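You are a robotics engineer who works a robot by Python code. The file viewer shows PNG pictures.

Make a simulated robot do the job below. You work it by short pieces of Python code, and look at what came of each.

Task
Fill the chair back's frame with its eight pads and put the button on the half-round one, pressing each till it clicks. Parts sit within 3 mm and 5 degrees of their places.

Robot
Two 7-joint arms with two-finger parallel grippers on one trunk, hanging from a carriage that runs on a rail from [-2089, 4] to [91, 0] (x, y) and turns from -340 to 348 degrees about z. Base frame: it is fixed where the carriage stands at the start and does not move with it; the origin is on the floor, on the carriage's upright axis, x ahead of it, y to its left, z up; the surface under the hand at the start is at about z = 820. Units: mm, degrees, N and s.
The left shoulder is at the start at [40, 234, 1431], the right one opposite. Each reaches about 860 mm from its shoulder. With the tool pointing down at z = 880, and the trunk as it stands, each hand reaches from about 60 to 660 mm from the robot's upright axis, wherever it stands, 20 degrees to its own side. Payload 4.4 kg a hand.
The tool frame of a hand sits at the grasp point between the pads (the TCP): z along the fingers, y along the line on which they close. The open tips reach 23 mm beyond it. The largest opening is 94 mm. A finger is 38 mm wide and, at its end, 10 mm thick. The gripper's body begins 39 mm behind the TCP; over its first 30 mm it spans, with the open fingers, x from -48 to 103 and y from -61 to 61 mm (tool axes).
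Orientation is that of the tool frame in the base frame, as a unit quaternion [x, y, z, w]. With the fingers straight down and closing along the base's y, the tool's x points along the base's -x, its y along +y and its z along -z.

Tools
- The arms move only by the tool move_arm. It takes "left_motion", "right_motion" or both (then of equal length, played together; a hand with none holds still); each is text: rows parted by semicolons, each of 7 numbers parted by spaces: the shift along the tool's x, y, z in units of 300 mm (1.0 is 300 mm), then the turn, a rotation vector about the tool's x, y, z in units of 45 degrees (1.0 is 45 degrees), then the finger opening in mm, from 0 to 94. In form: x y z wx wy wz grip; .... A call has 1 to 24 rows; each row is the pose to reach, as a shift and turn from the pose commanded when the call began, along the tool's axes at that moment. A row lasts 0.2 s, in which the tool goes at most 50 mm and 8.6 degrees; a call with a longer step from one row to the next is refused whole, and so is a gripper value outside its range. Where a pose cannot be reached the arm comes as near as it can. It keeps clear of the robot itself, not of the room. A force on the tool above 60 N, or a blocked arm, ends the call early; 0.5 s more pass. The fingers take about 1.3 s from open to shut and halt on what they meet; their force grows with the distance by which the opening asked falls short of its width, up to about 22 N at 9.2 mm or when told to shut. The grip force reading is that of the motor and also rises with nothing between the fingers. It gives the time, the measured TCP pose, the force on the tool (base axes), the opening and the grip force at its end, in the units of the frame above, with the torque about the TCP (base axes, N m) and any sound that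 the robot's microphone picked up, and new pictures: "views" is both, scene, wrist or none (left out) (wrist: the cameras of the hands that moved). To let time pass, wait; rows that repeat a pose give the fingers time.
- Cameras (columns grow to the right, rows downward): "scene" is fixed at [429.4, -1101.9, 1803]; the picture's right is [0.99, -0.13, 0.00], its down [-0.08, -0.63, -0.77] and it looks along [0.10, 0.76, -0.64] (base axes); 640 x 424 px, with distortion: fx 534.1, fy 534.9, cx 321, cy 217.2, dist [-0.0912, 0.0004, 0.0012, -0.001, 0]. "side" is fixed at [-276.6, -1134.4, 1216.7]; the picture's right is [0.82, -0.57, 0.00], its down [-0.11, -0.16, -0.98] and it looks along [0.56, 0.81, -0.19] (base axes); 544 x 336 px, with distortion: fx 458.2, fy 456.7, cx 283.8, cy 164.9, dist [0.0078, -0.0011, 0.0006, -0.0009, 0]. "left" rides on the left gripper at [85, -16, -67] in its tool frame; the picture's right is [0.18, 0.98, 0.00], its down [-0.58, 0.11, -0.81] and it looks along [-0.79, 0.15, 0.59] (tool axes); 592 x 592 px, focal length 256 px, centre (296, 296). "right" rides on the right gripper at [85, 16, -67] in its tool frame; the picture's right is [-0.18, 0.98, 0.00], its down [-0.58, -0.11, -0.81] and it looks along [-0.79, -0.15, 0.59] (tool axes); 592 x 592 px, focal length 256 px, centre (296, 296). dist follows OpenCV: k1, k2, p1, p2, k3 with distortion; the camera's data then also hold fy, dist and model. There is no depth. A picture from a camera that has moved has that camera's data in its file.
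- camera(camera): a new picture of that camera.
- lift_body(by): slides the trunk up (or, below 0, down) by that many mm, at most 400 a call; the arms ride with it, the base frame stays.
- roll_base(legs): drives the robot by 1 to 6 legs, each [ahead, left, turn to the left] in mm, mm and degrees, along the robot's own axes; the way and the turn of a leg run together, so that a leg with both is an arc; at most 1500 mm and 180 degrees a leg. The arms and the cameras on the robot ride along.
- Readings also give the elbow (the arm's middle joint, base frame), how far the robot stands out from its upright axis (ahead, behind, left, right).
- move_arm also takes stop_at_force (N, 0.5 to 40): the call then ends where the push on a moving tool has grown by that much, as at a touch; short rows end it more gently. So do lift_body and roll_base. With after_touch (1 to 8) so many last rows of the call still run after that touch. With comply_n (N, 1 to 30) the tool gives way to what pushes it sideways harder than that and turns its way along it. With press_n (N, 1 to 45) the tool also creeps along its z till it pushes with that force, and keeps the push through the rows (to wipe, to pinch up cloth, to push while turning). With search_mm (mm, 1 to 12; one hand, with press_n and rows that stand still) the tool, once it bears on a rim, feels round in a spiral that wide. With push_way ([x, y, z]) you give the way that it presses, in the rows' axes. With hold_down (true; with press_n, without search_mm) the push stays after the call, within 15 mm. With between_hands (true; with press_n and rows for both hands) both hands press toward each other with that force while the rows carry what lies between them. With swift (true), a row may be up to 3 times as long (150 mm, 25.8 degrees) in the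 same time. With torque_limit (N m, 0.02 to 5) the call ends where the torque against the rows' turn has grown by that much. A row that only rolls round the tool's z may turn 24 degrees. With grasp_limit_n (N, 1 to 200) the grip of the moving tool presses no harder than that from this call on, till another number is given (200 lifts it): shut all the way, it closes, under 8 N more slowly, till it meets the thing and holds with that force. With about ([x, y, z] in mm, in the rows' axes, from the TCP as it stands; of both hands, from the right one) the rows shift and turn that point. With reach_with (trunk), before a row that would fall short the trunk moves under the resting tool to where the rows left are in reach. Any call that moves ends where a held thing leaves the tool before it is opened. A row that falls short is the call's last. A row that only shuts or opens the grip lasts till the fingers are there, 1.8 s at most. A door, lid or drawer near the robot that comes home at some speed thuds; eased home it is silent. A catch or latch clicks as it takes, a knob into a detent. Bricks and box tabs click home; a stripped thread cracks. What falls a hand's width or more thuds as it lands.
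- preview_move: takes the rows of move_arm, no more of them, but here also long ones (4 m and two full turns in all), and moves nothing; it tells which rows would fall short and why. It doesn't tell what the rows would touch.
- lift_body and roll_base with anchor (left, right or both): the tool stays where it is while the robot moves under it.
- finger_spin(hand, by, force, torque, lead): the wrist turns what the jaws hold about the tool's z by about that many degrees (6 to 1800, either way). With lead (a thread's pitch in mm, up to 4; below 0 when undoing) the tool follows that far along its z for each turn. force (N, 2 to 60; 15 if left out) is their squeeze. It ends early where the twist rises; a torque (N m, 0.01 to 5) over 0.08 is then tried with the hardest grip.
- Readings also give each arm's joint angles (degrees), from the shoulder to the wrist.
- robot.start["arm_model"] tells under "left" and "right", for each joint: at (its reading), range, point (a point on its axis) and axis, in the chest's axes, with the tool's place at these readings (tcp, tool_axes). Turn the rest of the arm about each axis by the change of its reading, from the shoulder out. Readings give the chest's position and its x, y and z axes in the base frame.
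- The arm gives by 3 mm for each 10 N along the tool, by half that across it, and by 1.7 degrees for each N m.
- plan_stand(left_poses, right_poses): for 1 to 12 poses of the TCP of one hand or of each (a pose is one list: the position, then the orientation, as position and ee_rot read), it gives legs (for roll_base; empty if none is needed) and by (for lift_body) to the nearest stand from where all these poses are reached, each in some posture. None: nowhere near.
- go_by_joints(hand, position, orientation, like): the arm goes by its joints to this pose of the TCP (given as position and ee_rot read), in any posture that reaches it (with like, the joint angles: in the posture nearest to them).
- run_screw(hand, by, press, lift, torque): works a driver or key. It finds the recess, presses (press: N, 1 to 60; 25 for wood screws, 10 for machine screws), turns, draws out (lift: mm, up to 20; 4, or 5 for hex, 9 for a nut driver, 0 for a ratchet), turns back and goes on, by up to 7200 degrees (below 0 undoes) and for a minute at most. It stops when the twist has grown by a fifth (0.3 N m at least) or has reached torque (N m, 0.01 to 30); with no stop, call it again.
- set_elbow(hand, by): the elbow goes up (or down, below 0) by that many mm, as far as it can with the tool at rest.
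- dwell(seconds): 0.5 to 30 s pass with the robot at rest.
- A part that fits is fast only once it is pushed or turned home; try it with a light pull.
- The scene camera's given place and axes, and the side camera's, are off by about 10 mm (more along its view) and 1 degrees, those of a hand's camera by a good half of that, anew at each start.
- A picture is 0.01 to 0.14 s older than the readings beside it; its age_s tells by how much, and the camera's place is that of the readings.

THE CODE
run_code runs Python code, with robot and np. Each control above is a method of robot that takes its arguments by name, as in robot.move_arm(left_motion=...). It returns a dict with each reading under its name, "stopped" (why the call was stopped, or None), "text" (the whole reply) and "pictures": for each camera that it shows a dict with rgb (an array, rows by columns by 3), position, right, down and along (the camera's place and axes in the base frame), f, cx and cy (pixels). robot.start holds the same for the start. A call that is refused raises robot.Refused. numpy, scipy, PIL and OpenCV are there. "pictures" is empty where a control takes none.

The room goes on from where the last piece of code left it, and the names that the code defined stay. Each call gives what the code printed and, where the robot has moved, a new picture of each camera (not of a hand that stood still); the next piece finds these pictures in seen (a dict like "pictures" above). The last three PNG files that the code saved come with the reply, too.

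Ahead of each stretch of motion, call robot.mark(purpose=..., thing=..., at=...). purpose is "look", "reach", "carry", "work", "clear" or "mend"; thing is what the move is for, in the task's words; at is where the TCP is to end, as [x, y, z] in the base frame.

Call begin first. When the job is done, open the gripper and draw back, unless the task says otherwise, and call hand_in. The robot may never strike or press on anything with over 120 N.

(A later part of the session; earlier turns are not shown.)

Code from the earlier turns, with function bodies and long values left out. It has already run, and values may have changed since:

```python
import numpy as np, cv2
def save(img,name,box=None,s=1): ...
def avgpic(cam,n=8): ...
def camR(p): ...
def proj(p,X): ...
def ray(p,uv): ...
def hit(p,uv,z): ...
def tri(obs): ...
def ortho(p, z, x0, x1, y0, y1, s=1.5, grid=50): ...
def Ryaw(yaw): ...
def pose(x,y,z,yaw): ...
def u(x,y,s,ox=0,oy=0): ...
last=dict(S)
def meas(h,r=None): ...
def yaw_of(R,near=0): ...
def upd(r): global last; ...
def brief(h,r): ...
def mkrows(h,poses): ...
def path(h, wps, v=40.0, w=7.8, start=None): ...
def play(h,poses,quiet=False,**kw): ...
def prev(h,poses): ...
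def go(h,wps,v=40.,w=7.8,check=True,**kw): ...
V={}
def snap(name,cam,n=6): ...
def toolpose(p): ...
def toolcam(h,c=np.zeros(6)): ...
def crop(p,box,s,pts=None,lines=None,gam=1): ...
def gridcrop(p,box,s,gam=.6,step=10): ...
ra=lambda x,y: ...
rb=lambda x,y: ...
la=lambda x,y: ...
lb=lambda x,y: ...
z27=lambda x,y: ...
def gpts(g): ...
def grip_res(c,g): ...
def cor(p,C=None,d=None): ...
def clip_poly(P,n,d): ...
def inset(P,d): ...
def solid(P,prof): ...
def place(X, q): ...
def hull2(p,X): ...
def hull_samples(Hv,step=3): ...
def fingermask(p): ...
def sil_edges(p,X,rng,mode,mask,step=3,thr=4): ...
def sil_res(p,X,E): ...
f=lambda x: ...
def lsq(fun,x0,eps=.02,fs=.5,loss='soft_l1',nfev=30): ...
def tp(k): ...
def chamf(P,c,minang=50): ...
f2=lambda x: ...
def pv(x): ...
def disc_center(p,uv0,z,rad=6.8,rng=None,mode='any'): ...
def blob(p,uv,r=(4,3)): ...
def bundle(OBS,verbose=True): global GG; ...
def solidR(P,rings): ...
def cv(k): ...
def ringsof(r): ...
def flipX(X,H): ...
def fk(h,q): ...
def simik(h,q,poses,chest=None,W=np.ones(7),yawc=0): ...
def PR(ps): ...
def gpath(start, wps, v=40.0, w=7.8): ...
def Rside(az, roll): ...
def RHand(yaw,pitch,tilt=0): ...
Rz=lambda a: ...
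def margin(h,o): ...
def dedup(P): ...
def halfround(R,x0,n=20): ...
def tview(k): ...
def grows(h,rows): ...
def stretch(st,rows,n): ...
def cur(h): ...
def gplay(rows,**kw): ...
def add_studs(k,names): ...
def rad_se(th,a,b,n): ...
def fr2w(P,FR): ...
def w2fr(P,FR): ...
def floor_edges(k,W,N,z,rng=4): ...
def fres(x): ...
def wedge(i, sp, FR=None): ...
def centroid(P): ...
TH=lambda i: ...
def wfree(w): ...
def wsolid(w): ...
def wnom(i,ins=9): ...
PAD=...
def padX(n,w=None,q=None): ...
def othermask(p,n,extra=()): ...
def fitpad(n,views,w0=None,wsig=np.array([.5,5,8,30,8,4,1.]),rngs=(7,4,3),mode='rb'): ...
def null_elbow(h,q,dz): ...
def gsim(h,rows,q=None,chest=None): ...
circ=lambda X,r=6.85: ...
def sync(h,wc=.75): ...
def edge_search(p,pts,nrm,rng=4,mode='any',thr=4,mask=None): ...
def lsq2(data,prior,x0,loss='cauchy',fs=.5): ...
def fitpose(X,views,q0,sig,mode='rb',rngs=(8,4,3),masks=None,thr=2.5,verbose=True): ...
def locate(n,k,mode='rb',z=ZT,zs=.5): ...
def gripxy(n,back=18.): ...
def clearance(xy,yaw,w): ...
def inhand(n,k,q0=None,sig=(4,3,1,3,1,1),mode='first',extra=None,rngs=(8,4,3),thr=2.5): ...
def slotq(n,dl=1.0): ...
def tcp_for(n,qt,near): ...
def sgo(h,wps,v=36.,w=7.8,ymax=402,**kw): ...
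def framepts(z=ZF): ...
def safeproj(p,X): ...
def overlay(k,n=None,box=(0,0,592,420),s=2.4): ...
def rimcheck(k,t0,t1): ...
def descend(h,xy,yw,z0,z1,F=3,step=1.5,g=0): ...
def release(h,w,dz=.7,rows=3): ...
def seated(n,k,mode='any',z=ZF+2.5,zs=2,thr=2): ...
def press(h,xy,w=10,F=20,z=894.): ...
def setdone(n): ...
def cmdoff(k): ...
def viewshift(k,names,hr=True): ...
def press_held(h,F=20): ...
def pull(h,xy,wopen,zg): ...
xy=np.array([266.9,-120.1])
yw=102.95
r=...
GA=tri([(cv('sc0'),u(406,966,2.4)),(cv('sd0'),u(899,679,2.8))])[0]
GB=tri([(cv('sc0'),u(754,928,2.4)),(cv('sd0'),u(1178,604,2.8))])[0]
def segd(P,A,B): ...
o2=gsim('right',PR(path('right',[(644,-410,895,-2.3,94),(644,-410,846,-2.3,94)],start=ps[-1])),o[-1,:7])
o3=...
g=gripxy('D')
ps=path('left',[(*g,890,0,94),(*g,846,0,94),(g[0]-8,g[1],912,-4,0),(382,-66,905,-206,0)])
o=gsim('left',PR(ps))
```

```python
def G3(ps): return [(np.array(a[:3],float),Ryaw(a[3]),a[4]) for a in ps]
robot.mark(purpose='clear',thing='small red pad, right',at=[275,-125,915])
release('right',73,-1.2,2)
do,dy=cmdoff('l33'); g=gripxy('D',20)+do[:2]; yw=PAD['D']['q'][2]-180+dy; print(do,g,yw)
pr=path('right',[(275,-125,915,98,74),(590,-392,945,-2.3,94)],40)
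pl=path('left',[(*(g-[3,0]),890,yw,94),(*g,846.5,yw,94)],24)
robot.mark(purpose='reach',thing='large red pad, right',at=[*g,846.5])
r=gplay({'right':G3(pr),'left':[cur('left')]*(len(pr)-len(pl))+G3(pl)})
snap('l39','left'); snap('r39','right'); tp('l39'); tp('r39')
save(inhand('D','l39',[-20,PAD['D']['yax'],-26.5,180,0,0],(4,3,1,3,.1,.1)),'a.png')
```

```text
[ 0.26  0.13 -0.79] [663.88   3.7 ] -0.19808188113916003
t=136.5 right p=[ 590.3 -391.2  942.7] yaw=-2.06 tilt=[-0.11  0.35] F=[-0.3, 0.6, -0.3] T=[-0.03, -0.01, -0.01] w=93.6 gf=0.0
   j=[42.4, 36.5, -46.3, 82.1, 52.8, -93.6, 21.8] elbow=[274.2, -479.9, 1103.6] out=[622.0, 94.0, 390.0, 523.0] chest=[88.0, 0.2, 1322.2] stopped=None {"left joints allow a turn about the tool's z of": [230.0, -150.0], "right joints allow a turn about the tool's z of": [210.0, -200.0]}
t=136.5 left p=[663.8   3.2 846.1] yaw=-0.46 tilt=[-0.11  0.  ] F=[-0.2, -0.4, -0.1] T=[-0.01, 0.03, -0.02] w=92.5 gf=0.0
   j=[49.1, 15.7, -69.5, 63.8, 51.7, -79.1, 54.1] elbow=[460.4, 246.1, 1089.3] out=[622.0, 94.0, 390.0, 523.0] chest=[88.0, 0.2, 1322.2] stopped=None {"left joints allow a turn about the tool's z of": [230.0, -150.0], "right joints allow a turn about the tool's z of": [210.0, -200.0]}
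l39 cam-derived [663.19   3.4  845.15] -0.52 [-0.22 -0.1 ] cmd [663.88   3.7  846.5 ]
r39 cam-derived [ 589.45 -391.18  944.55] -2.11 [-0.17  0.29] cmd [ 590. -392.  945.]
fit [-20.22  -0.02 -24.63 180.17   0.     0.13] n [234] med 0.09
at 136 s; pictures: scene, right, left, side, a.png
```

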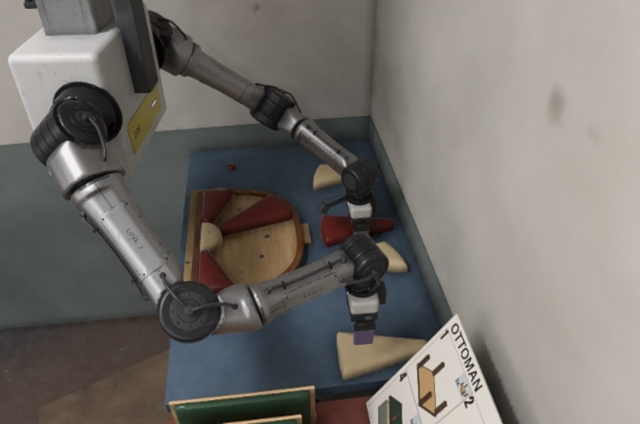

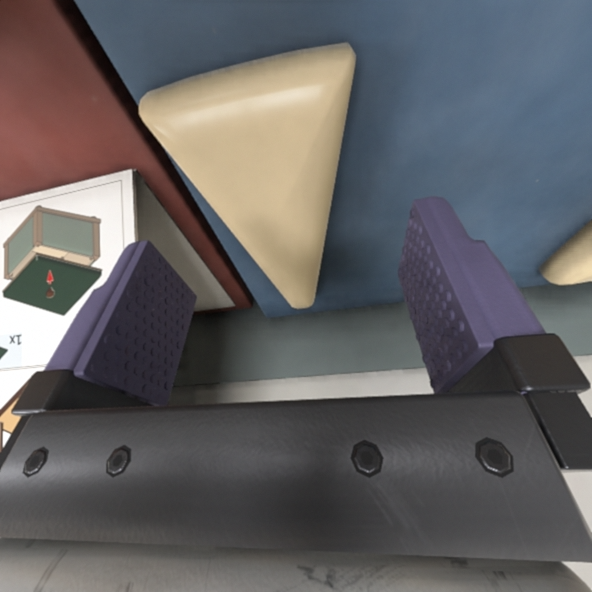

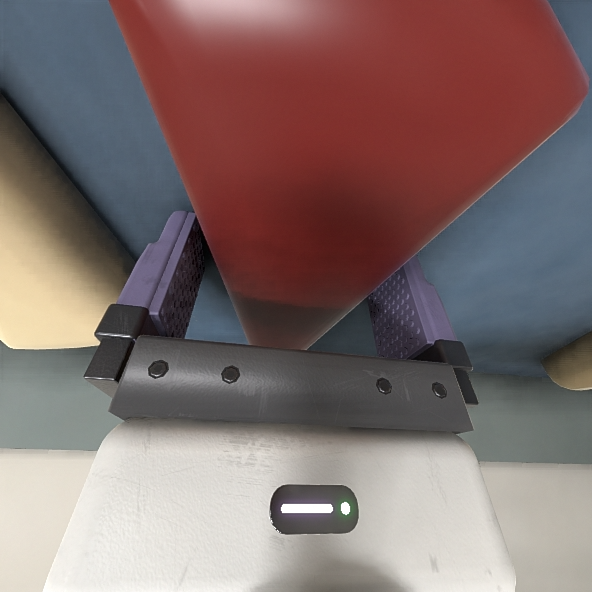

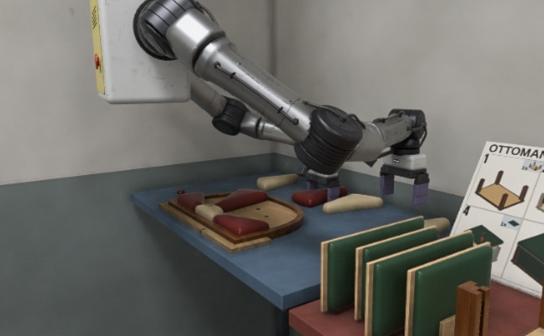

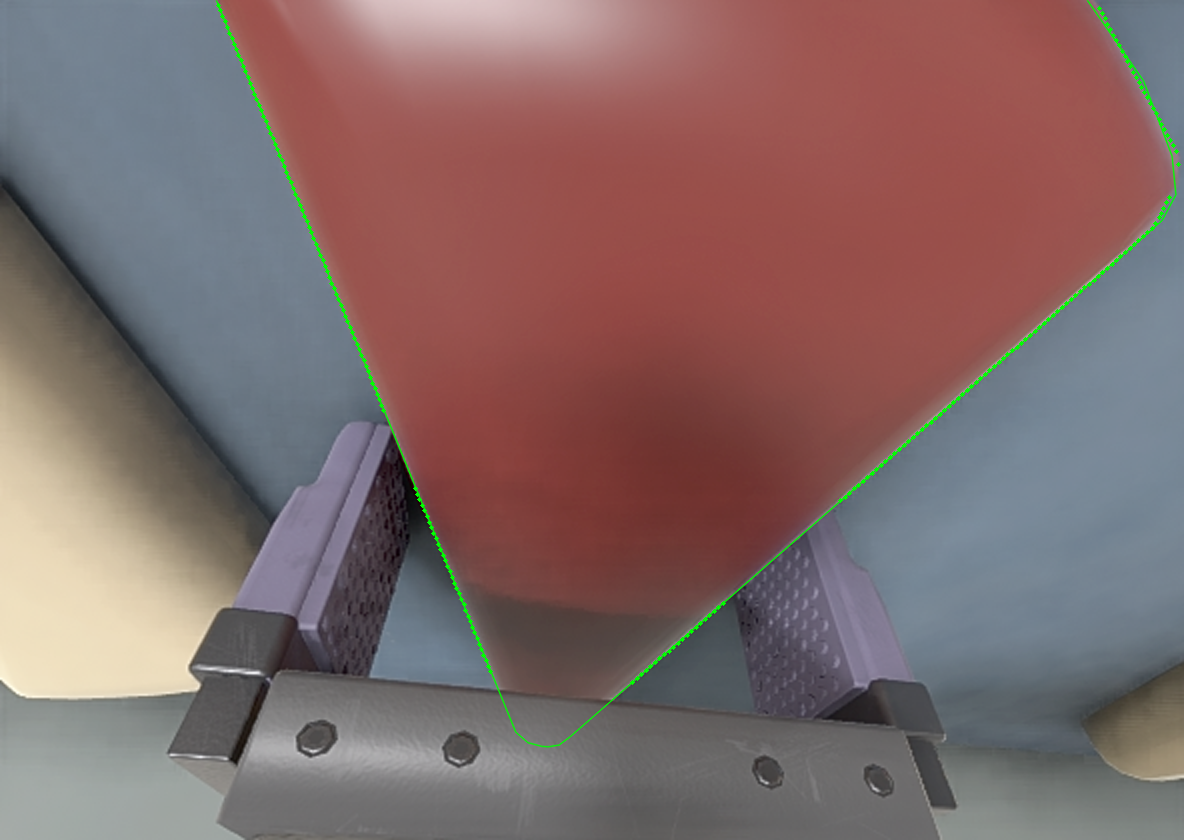

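```python
r=play('left',[(*g,848.3,yw,94),(*g,848.3,yw,0)])
snap('l40','left'); inhand('D','l40',PAD['D']['qh']-[0,0,1.8,0,0,0],sig=(4,3,.7,3,.3,.1))
xy,yw=tcp_for('D',slotq('D',.4),-206); print(slotq('D',.4),xy,yw)
if 76<last['left_grip_width']<82:
    robot.mark(purpose='carry',thing='large red pad, right',at=[*xy,861])
    r=sgo('left',[(g[0]-8,g[1],912,-5,0),(430,-56,915,-170,0),(xy[0]+.6,xy[1],900,yw,0)],v=34,w=8.3)
    if r:
        snap('l41','left'); tp('l41'); save(overlay('l41','D'),'a.png'); viewshift('l41',['s1','s3'])
        qk=PAD['D']['qh'].copy(); m=fingermask(V['l41']); m[300:]=True; inhand('D','l41',sig=(.3,3,.3,3,.3,.1),mode='any',extra=m,rngs=(4,3)); PAD['D']['qh']=qk
```

```text
t=137.9 left p=[664.5   5.3 847.6] yaw=-0.34 tilt=[-0.11  0.  ] F=[-0.3, -0.4, -0.1] T=[0.01, 0.04, -0.03] w=79.6 gf=22.0
   j=[49.1, 15.9, -69.4, 64.4, 51.7, -79.5, 54.3] elbow=[461.8, 248.6, 1089.1] out=[622.0, 94.0, 391.0, 524.0] chest=[88.0, 0.2, 1322.2] stopped=None {"left joints allow a turn about the tool's z of": [230.0, -150.0]}
fit [-19.71  -0.29 -27.09 180.15   0.03   0.16] n [227] med 0.08
[398.62 -73.39 -25.85] [380.78 -65.01] -206.0063195621526
left 28 end [  65.   13. -111.  112.   56.  -77.  -88.  504.  224. 1154.    0.    0.] margin [105.  36.  36.  32. 106.  28.  84.] elbow y 224.0 294.0 min z 1093.0 err 0.0
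t=144.4 left p=[380.8 -64.9 900.6] yaw=-205.65 tilt=[0.05 0.22] F=[0.4, -0.7, -0.5] T=[0.0, 0.02, 0.04] w=79.6 gf=22.3
   j=[65.3, 13.2, -111.6, 112.4, 56.4, -76.5, -87.8] elbow=[504.7, 222.4, 1154.0] out=[616.0, 94.0, 361.0, 524.0] chest=[88.0, 0.3, 1322.5] stopped=None {"left joints allow a turn about the tool's z of": [110.0, -330.0]}
l41 cam-derived [380.76 -64.7  900.59] -205.78 [0.13 0.2 ] cmd [381.38 -65.01 900.  ]
   s3 6.96 [1.   0.04]
fit [-19.68  -0.24 -27.08 180.14   0.     0.2 ] n [195] med 0.13
at 144 s; pictures: scene, left, side, a.png
```

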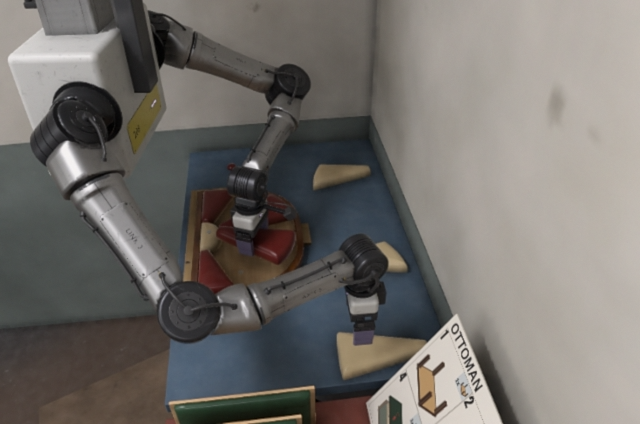

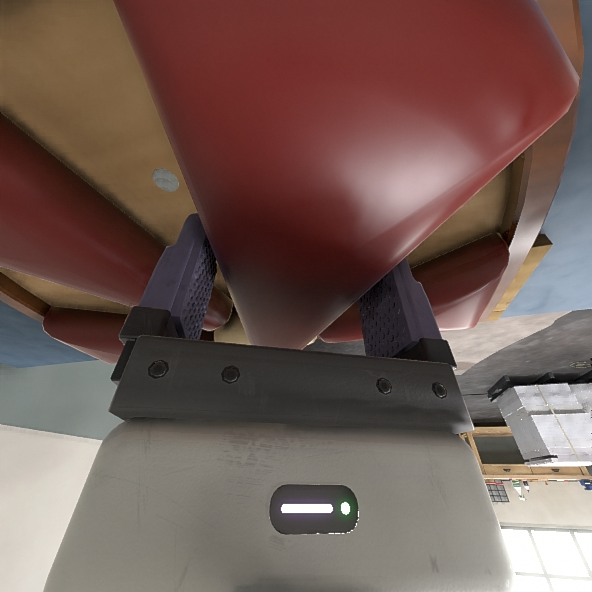

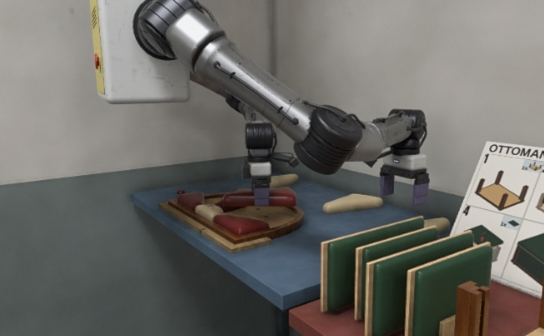

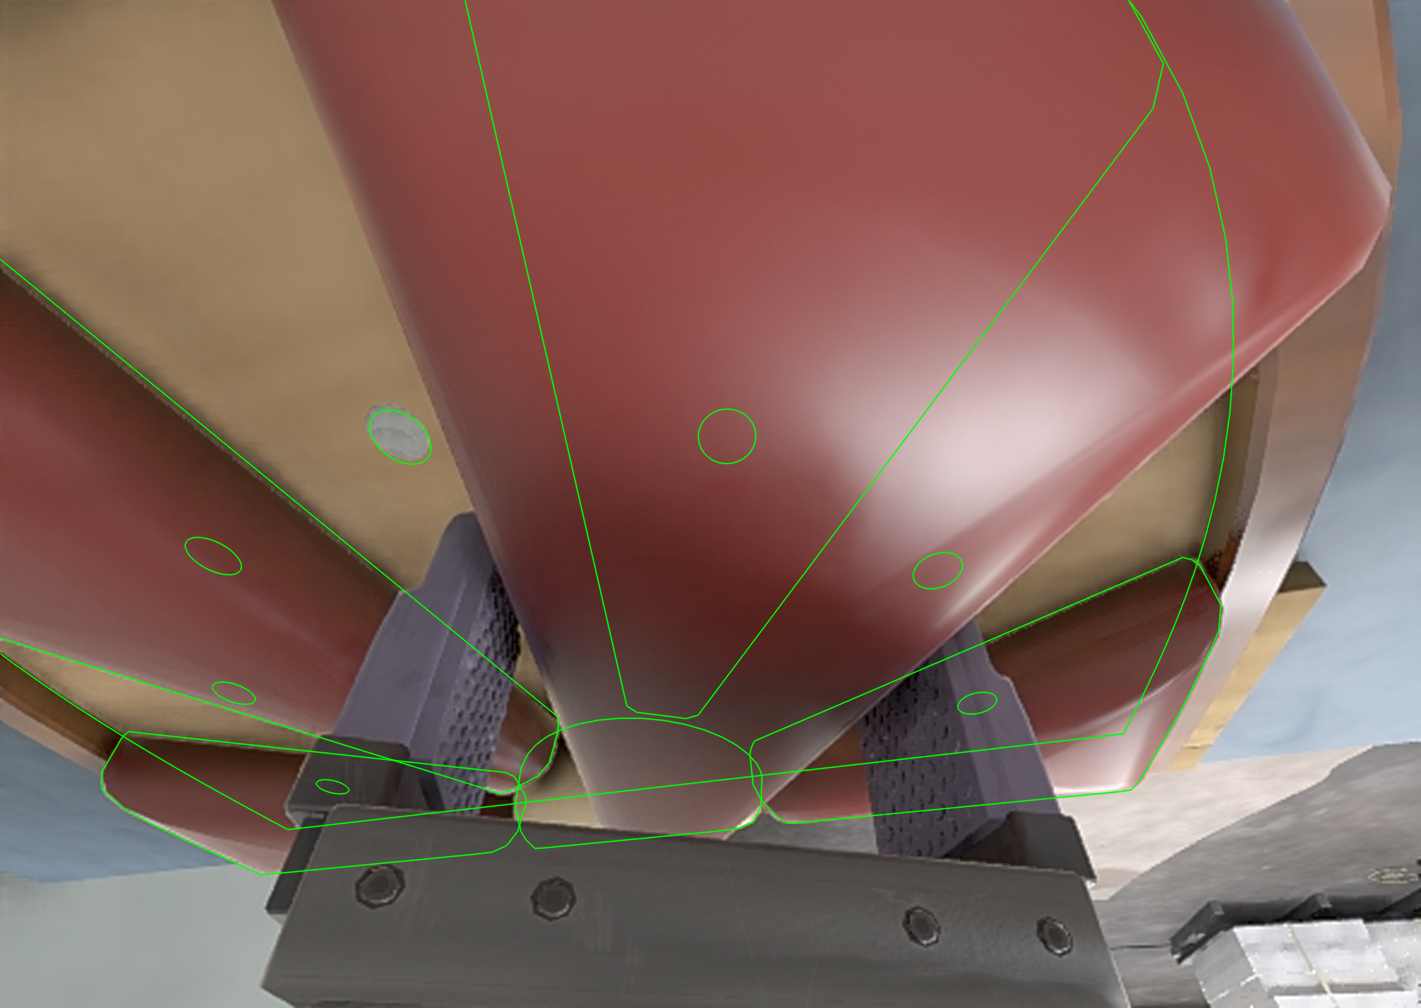

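```python
xy=np.array([381.9,-65.2]); yw=-206.25
r=go('left',[(*xy,882,yw,0)],v=12)
r=descend('left',xy,yw,882,855,F=4,step=2.5)
snap('l42','left'); tp('l42'); save(overlay('l42','D'),'a.png')
if last['left_position'][2]<864:
    robot.mark(purpose='work',thing='large red pad, right',at=[*xy,859])
    r,zz=press_held('left',20)
    if r.get('heard'):
        setdone('D')
        r=play('left',[(*xy,zz,yw,0)]+[(*xy,zz+1.7,yw,0)]*4)
```

```text
t=145.5 left p=[381.8 -65.4 882.3] yaw=-206.24 tilt=[0.05 0.22] F=[0.4, -0.4, -1.8] T=[0.0, 0.02, -0.01] w=79.6 gf=21.5
   j=[63.9, 12.9, -112.7, 110.1, 55.1, -74.9, -89.0] elbow=[498.1, 222.5, 1149.9] out=[616.0, 94.0, 358.0, 524.0] chest=[88.0, 0.2, 1322.5] stopped=None {"left joints allow a turn about the tool's z of": [110.0, -330.0]}
t=148.1 left p=[381.9 -65.5 860.5] yaw=-206.35 tilt=[0. 0.] F=[1.9, -0.7, -2.7] T=[-0.15, 0.02, -0.01] w=79.6 gf=21.8
   j=[62.0, 12.4, -113.8, 107.1, 53.3, -72.8, -90.1] elbow=[492.0, 217.9, 1137.0] out=[616.0, 94.0, 354.0, 524.0] chest=[87.7, -1.4, 1321.7] stopped=stopped in row 10 (left hand): the force on the tool changed by as much as was asked; the commanded pose now lies on the row's line, as far along as the tool got {"left joints allow a turn about the tool's z of": [100.0, -330.0], 'heard': 'snap', 'stopped in row 10 (left hand)': "the force on the tool changed by as much as was asked; the commanded pose now lies on the row's line, as far along as the tool got"}
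l42 cam-derived [382.76 -65.54 861.51] -206.3 [ 0.05 -0.05] cmd [381.9  -65.2  860.43]
t=149.3 left p=[381.6 -65.4 860. ] yaw=-206.24 tilt=[ 0.76 -0.29] F=[-1.1, 4.3, 19.0] T=[-0.16, -0.34, 0.02] w=79.8 gf=21.8
   j=[61.9, 12.3, -114.0, 107.2, 52.3, -73.0, -89.5] elbow=[493.4, 220.9, 1136.5] out=[616.0, 94.0, 354.0, 523.0] chest=[87.9, -0.9, 1321.8] stopped=None {'left_mean force': [-0.61, 3.0, 16.44], 'right_mean force': [0.1, 0.08, 0.2], "left joints allow a turn about the tool's z of": [100.0, -330.0]}
at 149 s; pictures: scene, left, side, a.png
```

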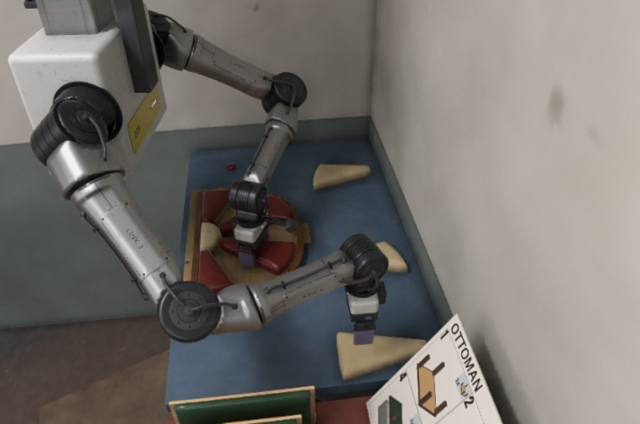

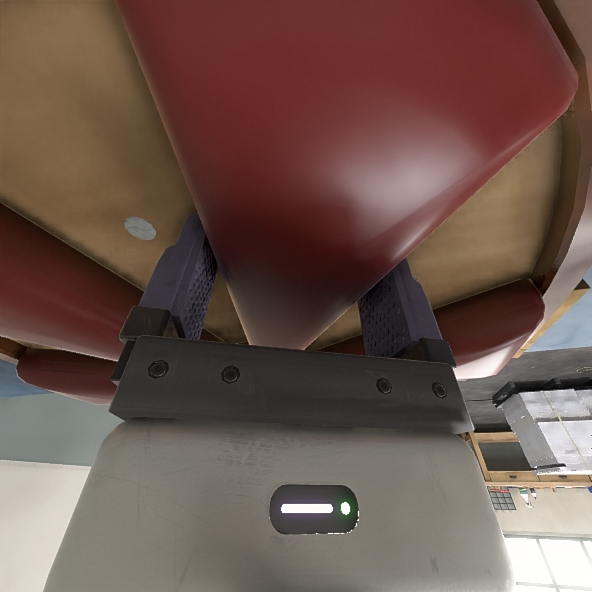

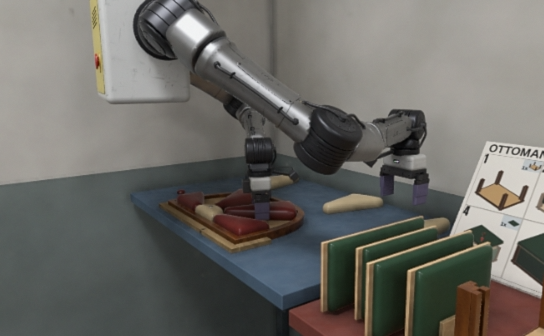

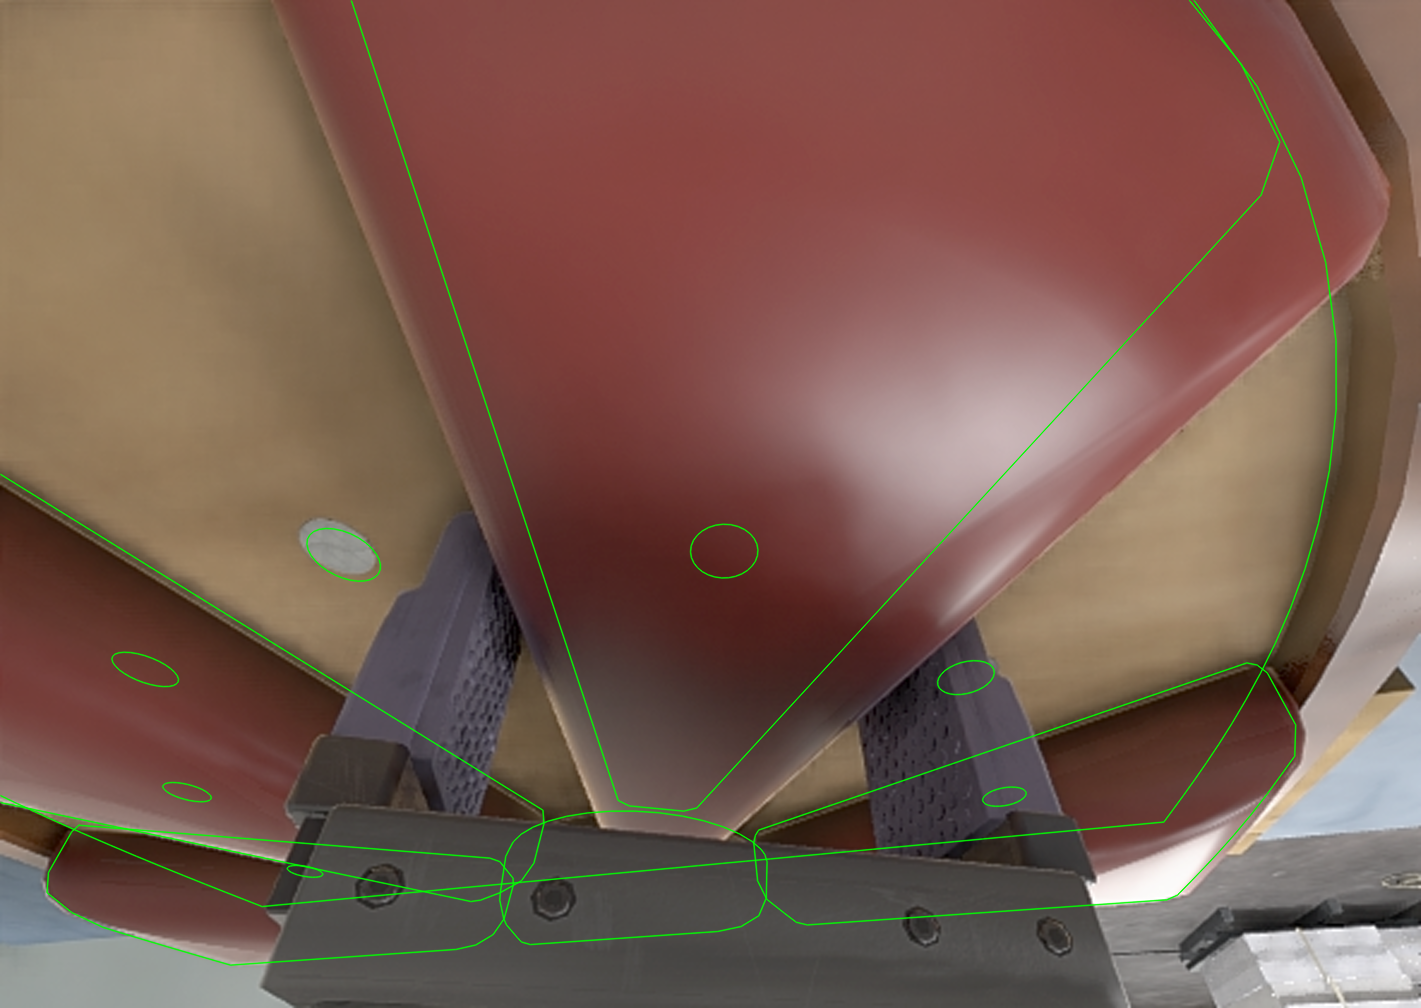

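```python
setdone('D')
r=play('left',[(*xy,zz,yw,0)]+[(*xy,zz+1.7,yw,0)]*4)
print(r['left_mean force'])
ps=path('left',[(385,-65,915,-202,90),(560,110,945,-40,90),(615,255,945,2.7,90)],40,8.3); o=gsim('left',PR(ps)); print(o[:,8].round())
g=gripxy('B',19); o2=gsim('left',PR(path('left',[(*g,890,2.7,90),(*g,848,2.7,90),(g[0]-8,g[1]-4,915,0,0),(540,80,925,-50,0),(330,-110,915,-231,0)],36,8.3,start=ps[-1])),o[-1,:7]); print(o2[:,8].round())
locate('G','r39','rb',z=820.5); print(gripxy('G',19))
```

```text
t=150.4 left p=[381.7 -65.4 860.2] yaw=-206.35 tilt=[0.14 0.09] F=[2.3, -0.5, -0.9] T=[0.11, -0.18, 0.01] w=79.8 gf=21.7
   j=[62.0, 12.4, -113.9, 107.0, 53.2, -72.9, -90.0] elbow=[493.3, 220.6, 1135.2] out=[616.0, 94.0, 354.0, 524.0] chest=[87.8, -1.4, 1321.8] stopped=None {'left_mean force': [2.2, -0.44, -0.59], 'right_mean force': [0.07, -0.13, -0.17], "left joints allow a turn about the tool's z of": [100.0, -330.0]}
[2.2, -0.44, -0.59]
left 28 end [  47.   57.  -67.  100.   65.  -81.   54.  392.  485. 1173.    0.    0.] margin [104.  36.  34.  29.  99.  28.  83.] elbow y 222.0 485.0 min z 1141.0 err 0.0
[222. 226. 233. 242. 251. 261. 271. 282. 292. 302. 312. 322. 331. 341. 351. 360. 369. 378. 387. 396. 404. 413. 425. 440. 456. 471. 481. 485.]
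left 36 end [  70.    2. -117.  112.   60.  -75. -101.  506.  146. 1178.    0.    0.] margin [100.  25.  30.  30.  99.  28.  71.] elbow y 146.0 478.0 min z 1123.0 err 0.0
[478. 462. 446. 434. 443. 455. 456. 449. 439. 427. 412. 397. 387. 377. 367. 356. 344. 332. 320. 307. 294. 281. 267. 254. 241. 229. 217. 205. 194. 184. 175. 166. 159.
 152. 148. 146.]
fit [ 624.5  -407.83  820.85  177.85    0.      0.01] n [257] med 0.11
[ 643.48 -408.55]
at 150 s; pictures: scene, side
```

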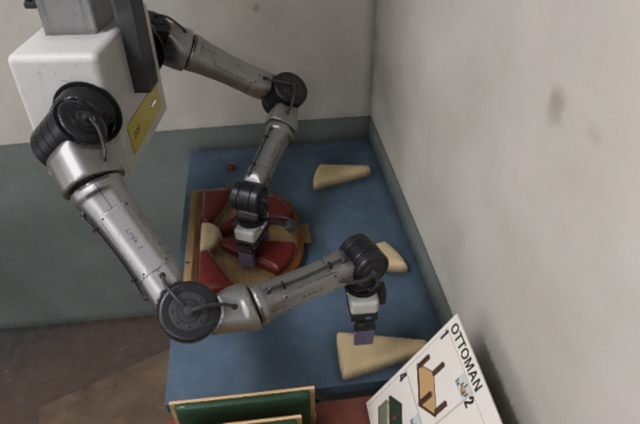

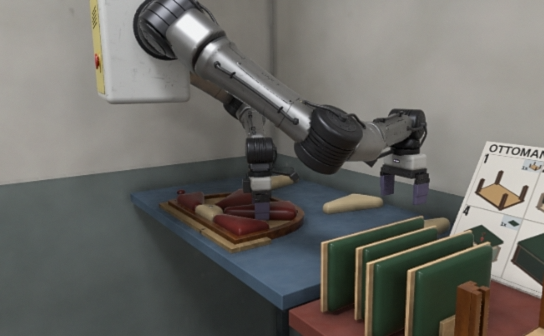

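```python
r=play('left',[(*xy,zz+3.2,yw,0)]*3)
for dz in(-50,-70,-90):
    q=null_elbow('left',last['left_joint angles'],dz)
    ps=path('left',[(385,-65,915,-202,90),(600,150,930,2.7,90)],40,8.3); o=gsim('left',PR(ps),q)
    ch=np.array(last['chest position'])+[0,0,100]
    o2=gsim('left',PR(path('left',[(620,255,935,2.7,90),(*g,890,2.7,90),(*g,848,2.7,90),(g[0]-8,g[1]-4,915,0,0),(540,80,925,-50,0),(330,-110,915,-231,0)],36,8.3,start=ps[-1]+[0,0,100,0,0])),o[-1,:7],ch)
    o2=gsim('left',PR(path('left',[(620,255,925,2.7,90),(*g,890,2.7,90),(*g,848,2.7,90),(g[0]-8,g[1]-4,910,0,0),(540,80,920,-50,0),(330,-110,915,-231,0)],36,8.3,start=ps[-1])),o[-1,:7])
```

```text
t=151.1 left p=[381.7 -65.4 860.2] yaw=-206.35 tilt=[0.14 0.09] F=[2.1, -1.3, -4.1] T=[-0.01, -0.02, -0.01] w=79.8 gf=21.9
   j=[62.0, 12.4, -113.8, 107.0, 53.3, -72.9, -90.1] elbow=[493.3, 220.6, 1135.2] out=[616.0, 94.0, 354.0, 524.0] chest=[87.8, -1.5, 1321.8] stopped=None {'left_mean force': [2.23, -1.22, -3.21], 'right_mean force': [0.0, -0.07, 0.56], "left joints allow a turn about the tool's z of": [100.0, -330.0]}
left 28 end [  30.   35.  -42.  101.   46. -100.   53.  377.  387. 1057.    0.    0.] margin [ 96.  39.  47.  30. 113.  15.  75.] elbow y 248.0 387.0 min z 1057.0 err 0.1
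left 39 end [  52.    5. -113.   98.   47.  -75. -113.  453.  174. 1182.    0.    0.] margin [ 90.  28.  34.  43. 117.  17.  59.] elbow y 174.0 428.0 min z 1132.0 err 0.0
left 38 end [  58.    6. -106.  112.   54.  -86. -109.  480.  178. 1117.    0.    0.] margin [ 92.  29.  41.  30. 110.  16.  63.] elbow y 178.0 443.0 min z 1055.0 err 0.0
left 28 end [  24.   28.  -31.  101.   37. -106.   46.  355.  357. 1025.    0.    0.] margin [ 90.  40.  52.  30. 116.   9.  72.] elbow y 254.0 360.0 min z 1025.0 err 0.1
left 39 end [  48.    6. -108.   98.   44.  -79. -117.  436.  188. 1161.    0.    0.] margin [ 84.  29.  39.  43. 120.  10.  55.] elbow y 188.0 402.0 min z 1110.0 err 0.0
left 38 end [  54.    7. -102.  112.   51.  -90. -112.  465.  187. 1095.    0.    0.] margin [ 87.  30.  45.  30. 113.   9.  60.] elbow y 187.0 415.0 min z 1028.0 err 0.0
left 28 end [  20.   20.  -20.  101.   27. -112.   37.  334.  315.  998.    0.    0.] margin [ 86.  40.  58.  30. 119.   3.  68.] elbow y 258.0 330.0 min z 998.0 err 0.1
left 39 end [  42.    8. -102.   98.   40.  -83. -122.  415.  199. 1140.    0.    0.] margin [ 81.  31.  45.  43. 124.   5.  50.] elbow y 199.0 363.0 min z 1088.0 err 0.0
left 38 end [  49.    8.  -97.  112.   48.  -95. -116.  447.  195. 1072.    0.    0.] margin [ 83.  31.  50.  30. 116.   4.  56.] elbow y 195.0 374.0 min z 999.0 err 0.0
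at 151 s; pictures: scene, side
```

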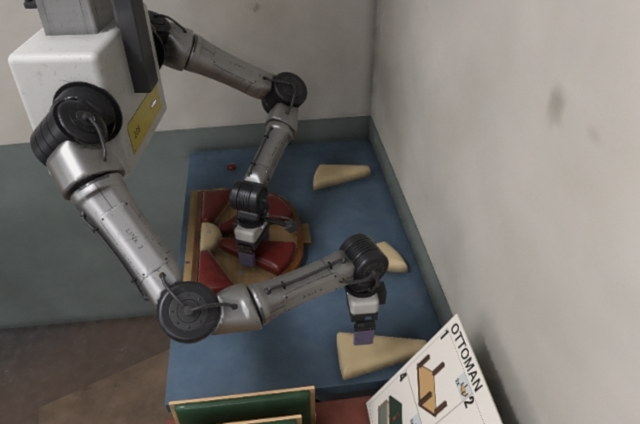

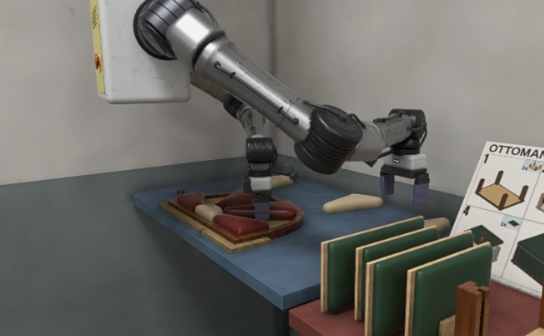

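```python
robot.mark(purpose='clear',thing='large red pad, right',at=[610,135,922])
r=play('left',[(*xy,zz+1.8,yw,90)]*2+list(path('left',[(385,-65,910,-204,90)],26,start=[*xy,zz+1.8,yw,90])),quiet=True)
snap('l43','left')
r=robot.set_elbow(hand='left',by=-66); upd(r); brief('left',r)
pl=path('left',[(610,135,922,2.7,90)],40,8.4); o=gsim('left',PR(pl))
snap('r43','right'); locate('G','r43','rb',z=820.5)
do,dy=cmdoff('r43'); g=gripxy('G',18.5)+do[:2]; yw=PAD['G']['q'][2]-180+dy; print(do,g,yw)
pr=path('right',[(*(g-[3,-1]),893,yw,94),(*g,850,yw,94)],24)
if o[:,8].max()<385 and margin('left',o).min()>8:
    robot.mark(purpose='reach',thing='middle cream pad',at=[*g,850])
    r=gplay({'left':G3(pl),'right':[cur('right')]*(len(pl)-len(pr))+G3(pr)})
    snap('r44','right'); tp('r44'); snap('sc44','scene')
    save(inhand('G','r44',[-18.5,0,-29,180,0,0],(4,3,1,3,.1,.1),mode='rb'),'a.png')
```

```text
t=153.9 left p=[384.9 -64.6 911.2] yaw=-203.90 tilt=[-0.11  0.02] F=[0.1, -0.1, 0.5] T=[0.01, 0.0, -0.01] w=89.7 gf=0.1
   j=[52.6, 16.9, -96.4, 113.4, 50.5, -89.3, -95.2] elbow=[467.1, 248.7, 1097.3] out=[616.0, 94.0, 373.0, 524.0] chest=[87.7, -1.4, 1322.1] stopped=None {}
left 27 end [  30.   31.  -41.   97.   43. -100.   52.  381.  366. 1048.    0.    0.] margin [ 96.  41.  51.  30. 114.  15.  79.] elbow y 256.0 370.0 min z 1048.0 err 0.1
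fit [ 625.97 -407.98  821.01  177.92    0.      0.01] n [257] med 0.1
[-0.57  0.47  0.33] [ 643.88 -408.18] -2.4249496297323105
t=160.2 left p=[610.2 134.  921.3] yaw=2.52 tilt=[-0.22 -0.23] F=[0.0, -1.0, -0.1] T=[0.01, -0.01, 0.01] w=89.7 gf=0.0
   j=[30.0, 31.2, -40.6, 97.3, 42.9, -100.5, 51.3] elbow=[379.3, 363.4, 1047.8] out=[668.0, 94.0, 494.0, 446.0] chest=[87.4, -1.4, 1322.1] stopped=None {"left joints allow a turn about the tool's z of": [240.0, -170.0], "right joints allow a turn about the tool's z of": [200.0, -180.0]}
t=160.2 right p=[ 642.4 -408.2  848.8] yaw=-2.06 tilt=[0.01 0.34] F=[-0.3, 0.2, 0.7] T=[0.01, -0.02, 0.02] w=93.6 gf=0.0
   j=[46.6, 24.3, -48.7, 49.8, 48.6, -78.5, 7.2] elbow=[328.3, -414.9, 1097.7] out=[668.0, 94.0, 494.0, 446.0] chest=[87.4, -1.4, 1322.1] stopped=None {"left joints allow a turn about the tool's z of": [240.0, -170.0], "right joints allow a turn about the tool's z of": [200.0, -180.0]}
r44 cam-derived [ 644.07 -408.81  850.78] -1.88 [0.04 0.22] cmd [ 643.88 -408.18  850.  ]
fit [-18.79   0.05 -27.92 179.84  -0.01   0.15] n [227] med 0.08
at 160 s; pictures: scene, right, left, side, a.png
```

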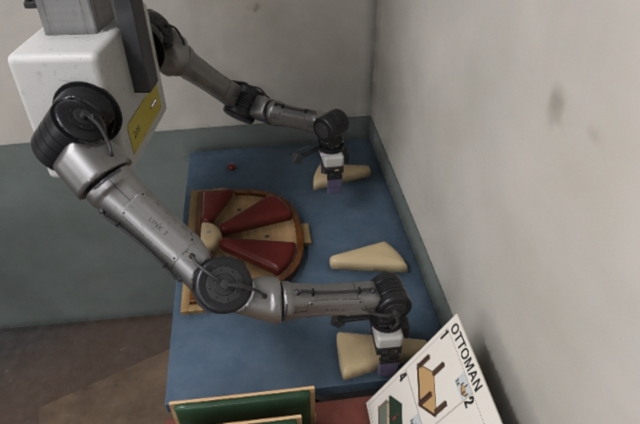

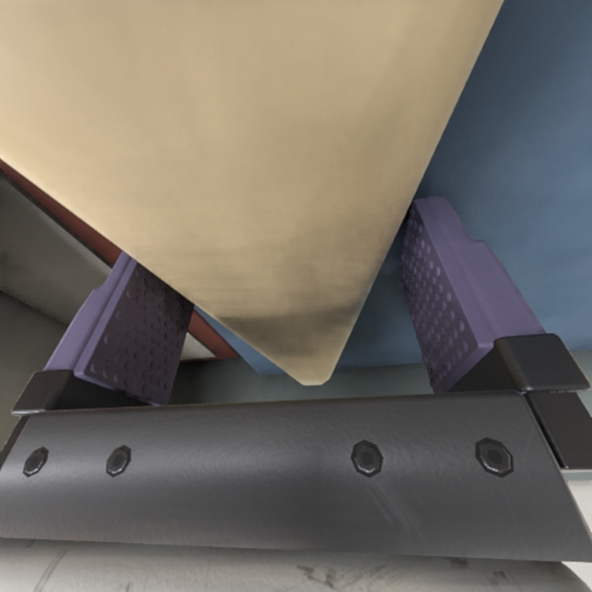

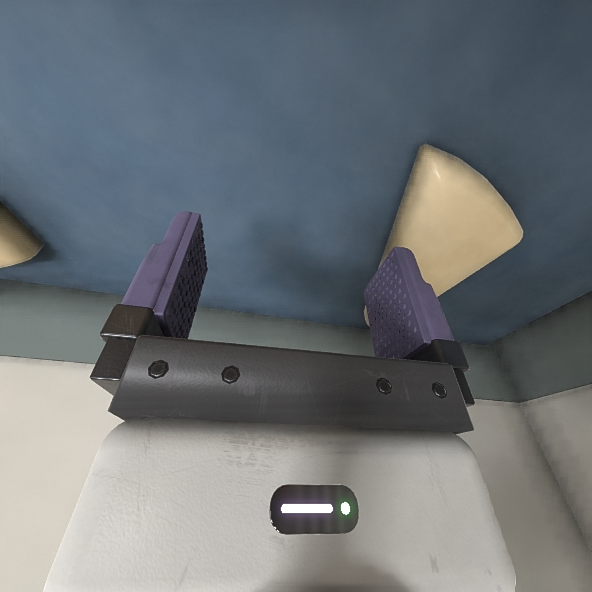

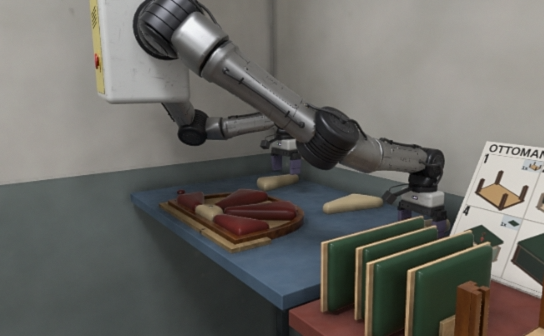

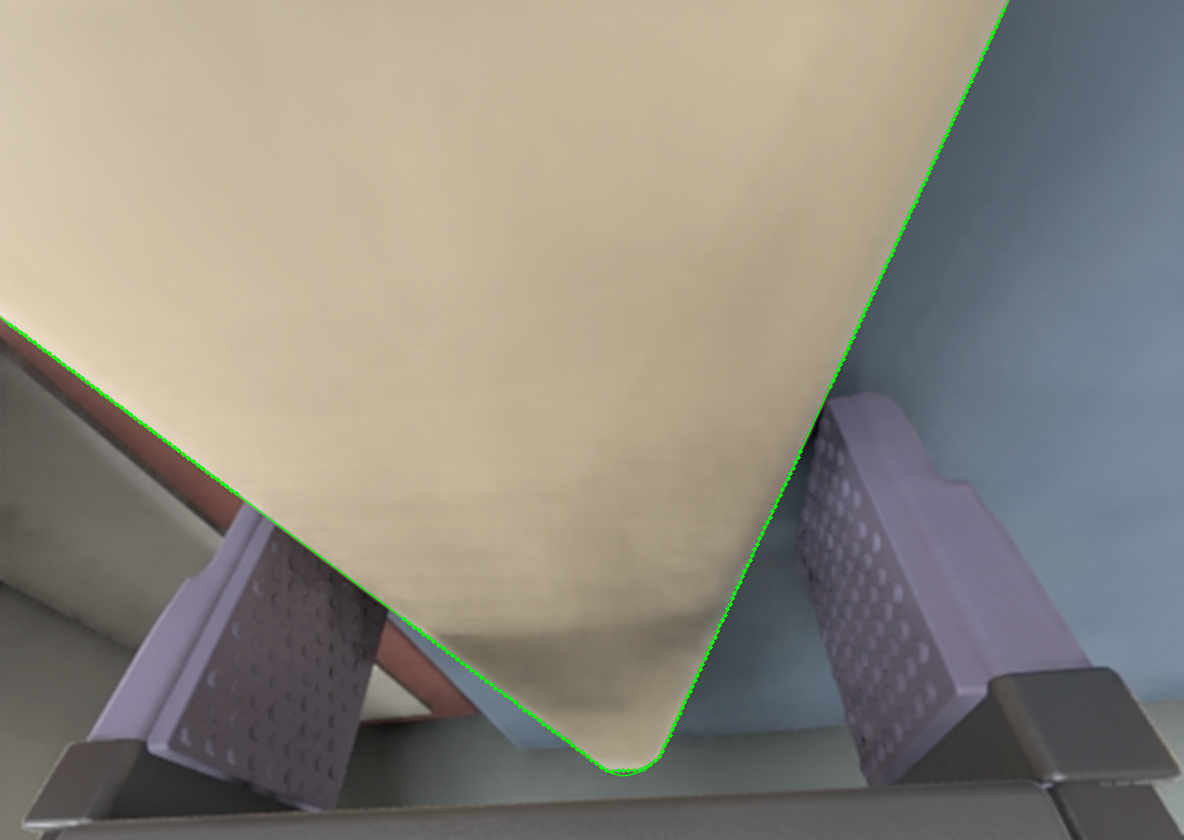

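```python
q_before=PAD['G']['qh'].copy()
r=play('right',[(*g,850,yw,0)])
snap('r45','right'); inhand('G','r45',sig=(4,3,.3,3,.3,.1),mode='rb')
PAD['G']['qraw']=PAD['G']['qh'].copy()
def back_from_w(n,w): return PAD[n]['rc']+19-(w+2.2)/(2*np.tan(np.pi/14))
print('back by width',back_from_w('G',last['right_grip_width']),[round(back_from_w(n,w),1) for n,w in(('C',64.1),('A',57),('F',64.2),('D',79.6))])
PAD['G']['qh'][0]+=-17.8-q_before[0]
xy,yw=tcp_for('G',slotq('G',-.2),180); print(PAD['G']['qh'],xy,yw)
if 77<last['right_grip_width']<82:
    robot.mark(purpose='carry',thing='middle cream pad',at=[*xy,890])
    r=sgo('right',[(g[0]-6,g[1]+8,908,0,0),(560,-280,925,40,0),(xy[0]+12,xy[1]-25,918,165,0),(*xy,902,yw,0)],v=36,w=8.3)
    if r:
        snap('r46','right'); tp('r46'); save(overlay('r46','G'),'a.png')
        qk=PAD['G']['qh'].copy(); m=fingermask(V['r46']); m[340:]=True; inhand('G','r46',PAD['G']['qraw'],sig=(.3,3,.3,3,.3,.1),mode='any',extra=m,rngs=(4,3)); PAD['G']['qh']=qk
```

```text
t=161.6 right p=[ 642.7 -408.1  849.1] yaw=-2.06 tilt=[0.01 0.34] F=[0.2, 0.0, 0.3] T=[0.0, 0.01, 0.0] w=79.1 gf=22.1
   j=[46.6, 24.3, -48.7, 49.9, 48.6, -78.5, 7.3] elbow=[328.3, -414.9, 1097.7] out=[669.0, 94.0, 494.0, 446.0] chest=[87.5, -1.4, 1322.1] stopped=None {'left_mean force': [0.09, -0.08, -0.32], 'right_mean force': [-0.18, -0.19, 0.21], "right joints allow a turn about the tool's z of": [200.0, -180.0]}
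fit [-20.88   0.19 -27.9  179.83  -0.02   0.14] n [207] med 0.05
back by width 18.41219220541609 [np.float64(18.7), np.float64(68.1), np.float64(18.5), np.float64(18.6)]
[-19.89   0.19 -27.9  179.83  -0.02   0.14] [394.62   4.25] 180.02792415067665
right 25 end [  52.   10.  -97.  107.   50.  -89.  -90.  369. -321. 1088.    0.    0.] margin [108.  33.  50.  34. 113.  20.  82.] elbow y -457.0 -321.0 min z 1080.0 err 0.0
t=167.6 right p=[393.    2.7 902.7] yaw=180.57 tilt=[0.11 0.34] F=[-0.1, -0.1, -1.2] T=[-0.01, 0.02, -0.02] w=79.1 gf=22.2
   j=[52.0, 10.1, -97.0, 107.3, 50.1, -88.9, -90.4] elbow=[371.0, -324.0, 1088.0] out=[546.0, 94.0, 494.0, 331.0] chest=[87.0, -0.3, 1322.6] stopped=None {"right joints allow a turn about the tool's z of": [240.0, -110.0]}
r46 cam-derived [391.73   2.47 903.61] 180.41 [0.12 0.32] cmd [394.62   4.25 902.  ]
fit [-20.88   0.17 -27.85 179.8   -0.04   0.16] n [157] med 0.05
at 168 s; pictures: scene, right, side, a.png
```

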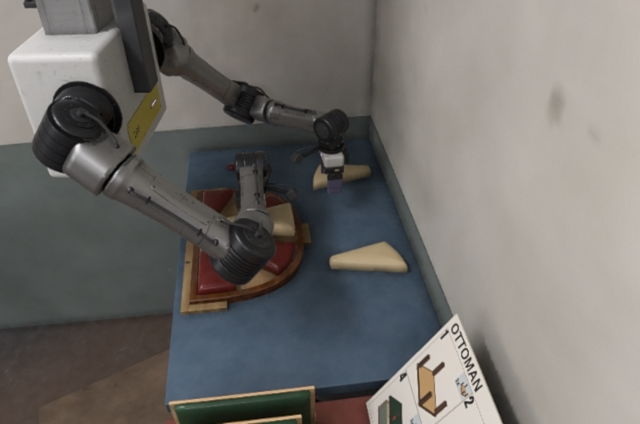

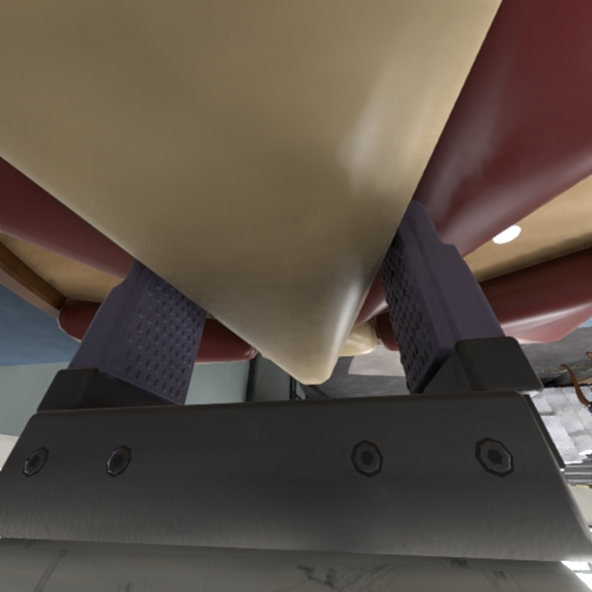

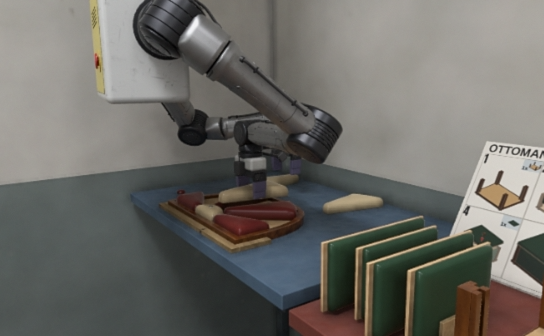

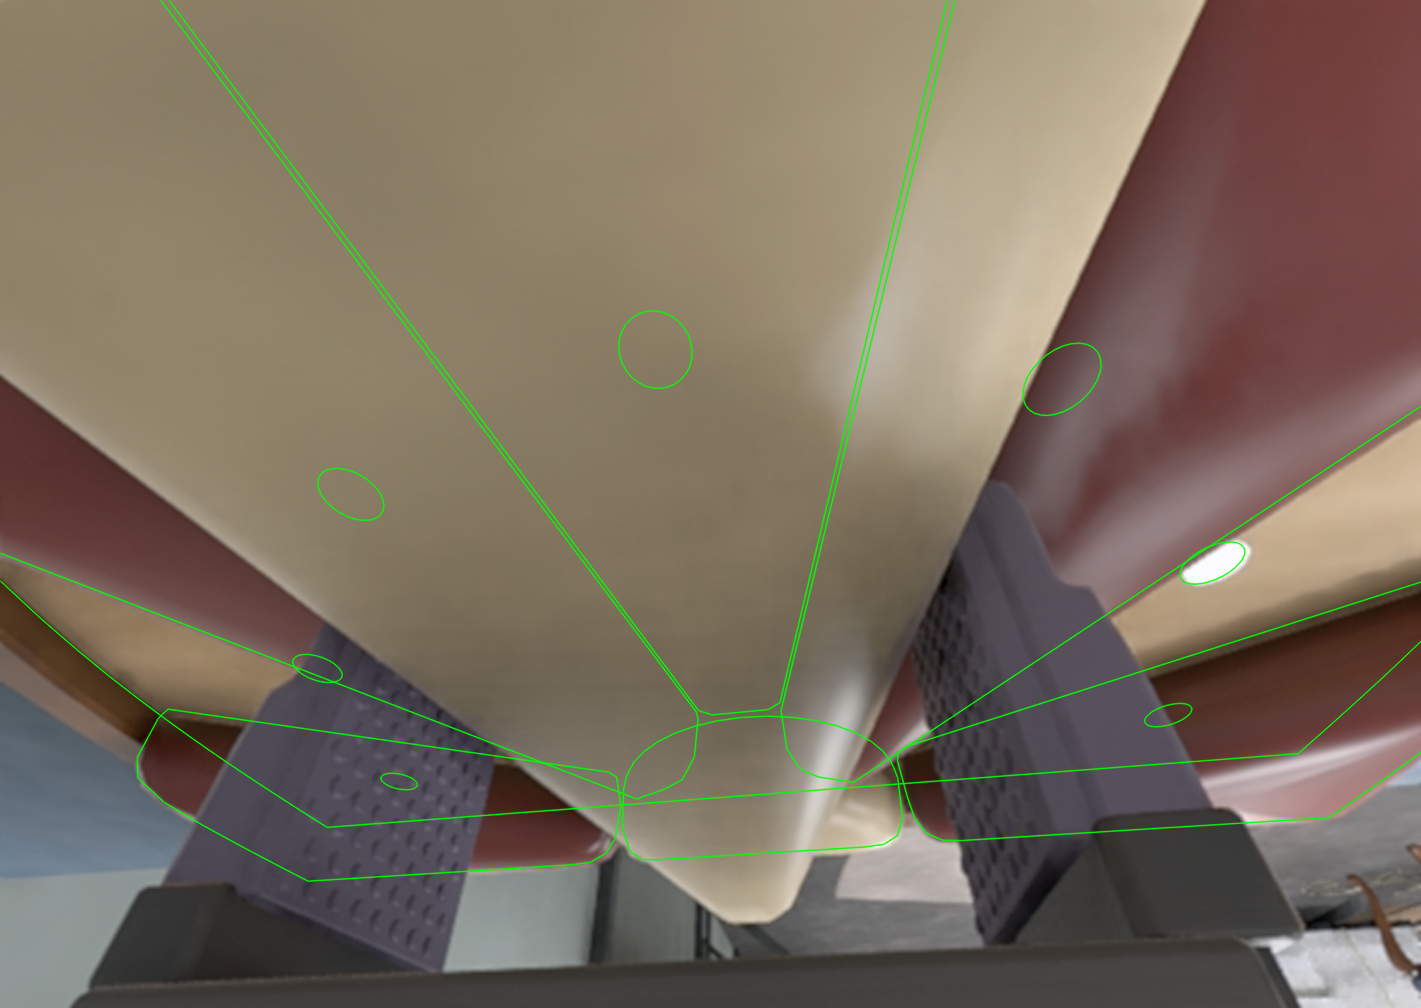

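```python
xy=np.array([397.2,5.8]); yw=179.6
r=play('right',[(396.4,5.3,899,179.7,0),(*xy,895,yw,0)],quiet=True)
r=descend('right',xy,yw,895,882,F=3,step=1.5)
snap('r47','right'); tp('r47'); viewshift('r47',['s1']); save(overlay('r47','G'),'a.png')
```

```text
t=170.4 right p=[395.2   4.4 886.7] yaw=179.77 tilt=[0.   0.11] F=[-0.1, -0.2, -0.3] T=[-0.03, 0.08, 0.02] w=79.1 gf=21.8
   j=[51.0, 9.6, -97.7, 104.6, 49.1, -87.2, -91.1] elbow=[365.9, -322.8, 1085.8] out=[546.0, 94.0, 494.0, 326.0] chest=[87.1, -0.2, 1322.5] stopped=stopped in row 8 (right hand): the force on the tool changed by as much as was asked; the commanded pose now lies on the row's line, as far along as the tool got {"right joints allow a turn about the tool's z of": [240.0, -110.0], 'stopped in row 8 (right hand)': "the force on the tool changed by as much as was asked; the commanded pose now lies on the row's line, as far along as the tool got"}
r47 cam-derived [394.22   5.72 886.7 ] 179.77 [0.05 0.23] cmd [397.2    5.8  885.88]
at 170 s; pictures: scene, right, side, a.png
```

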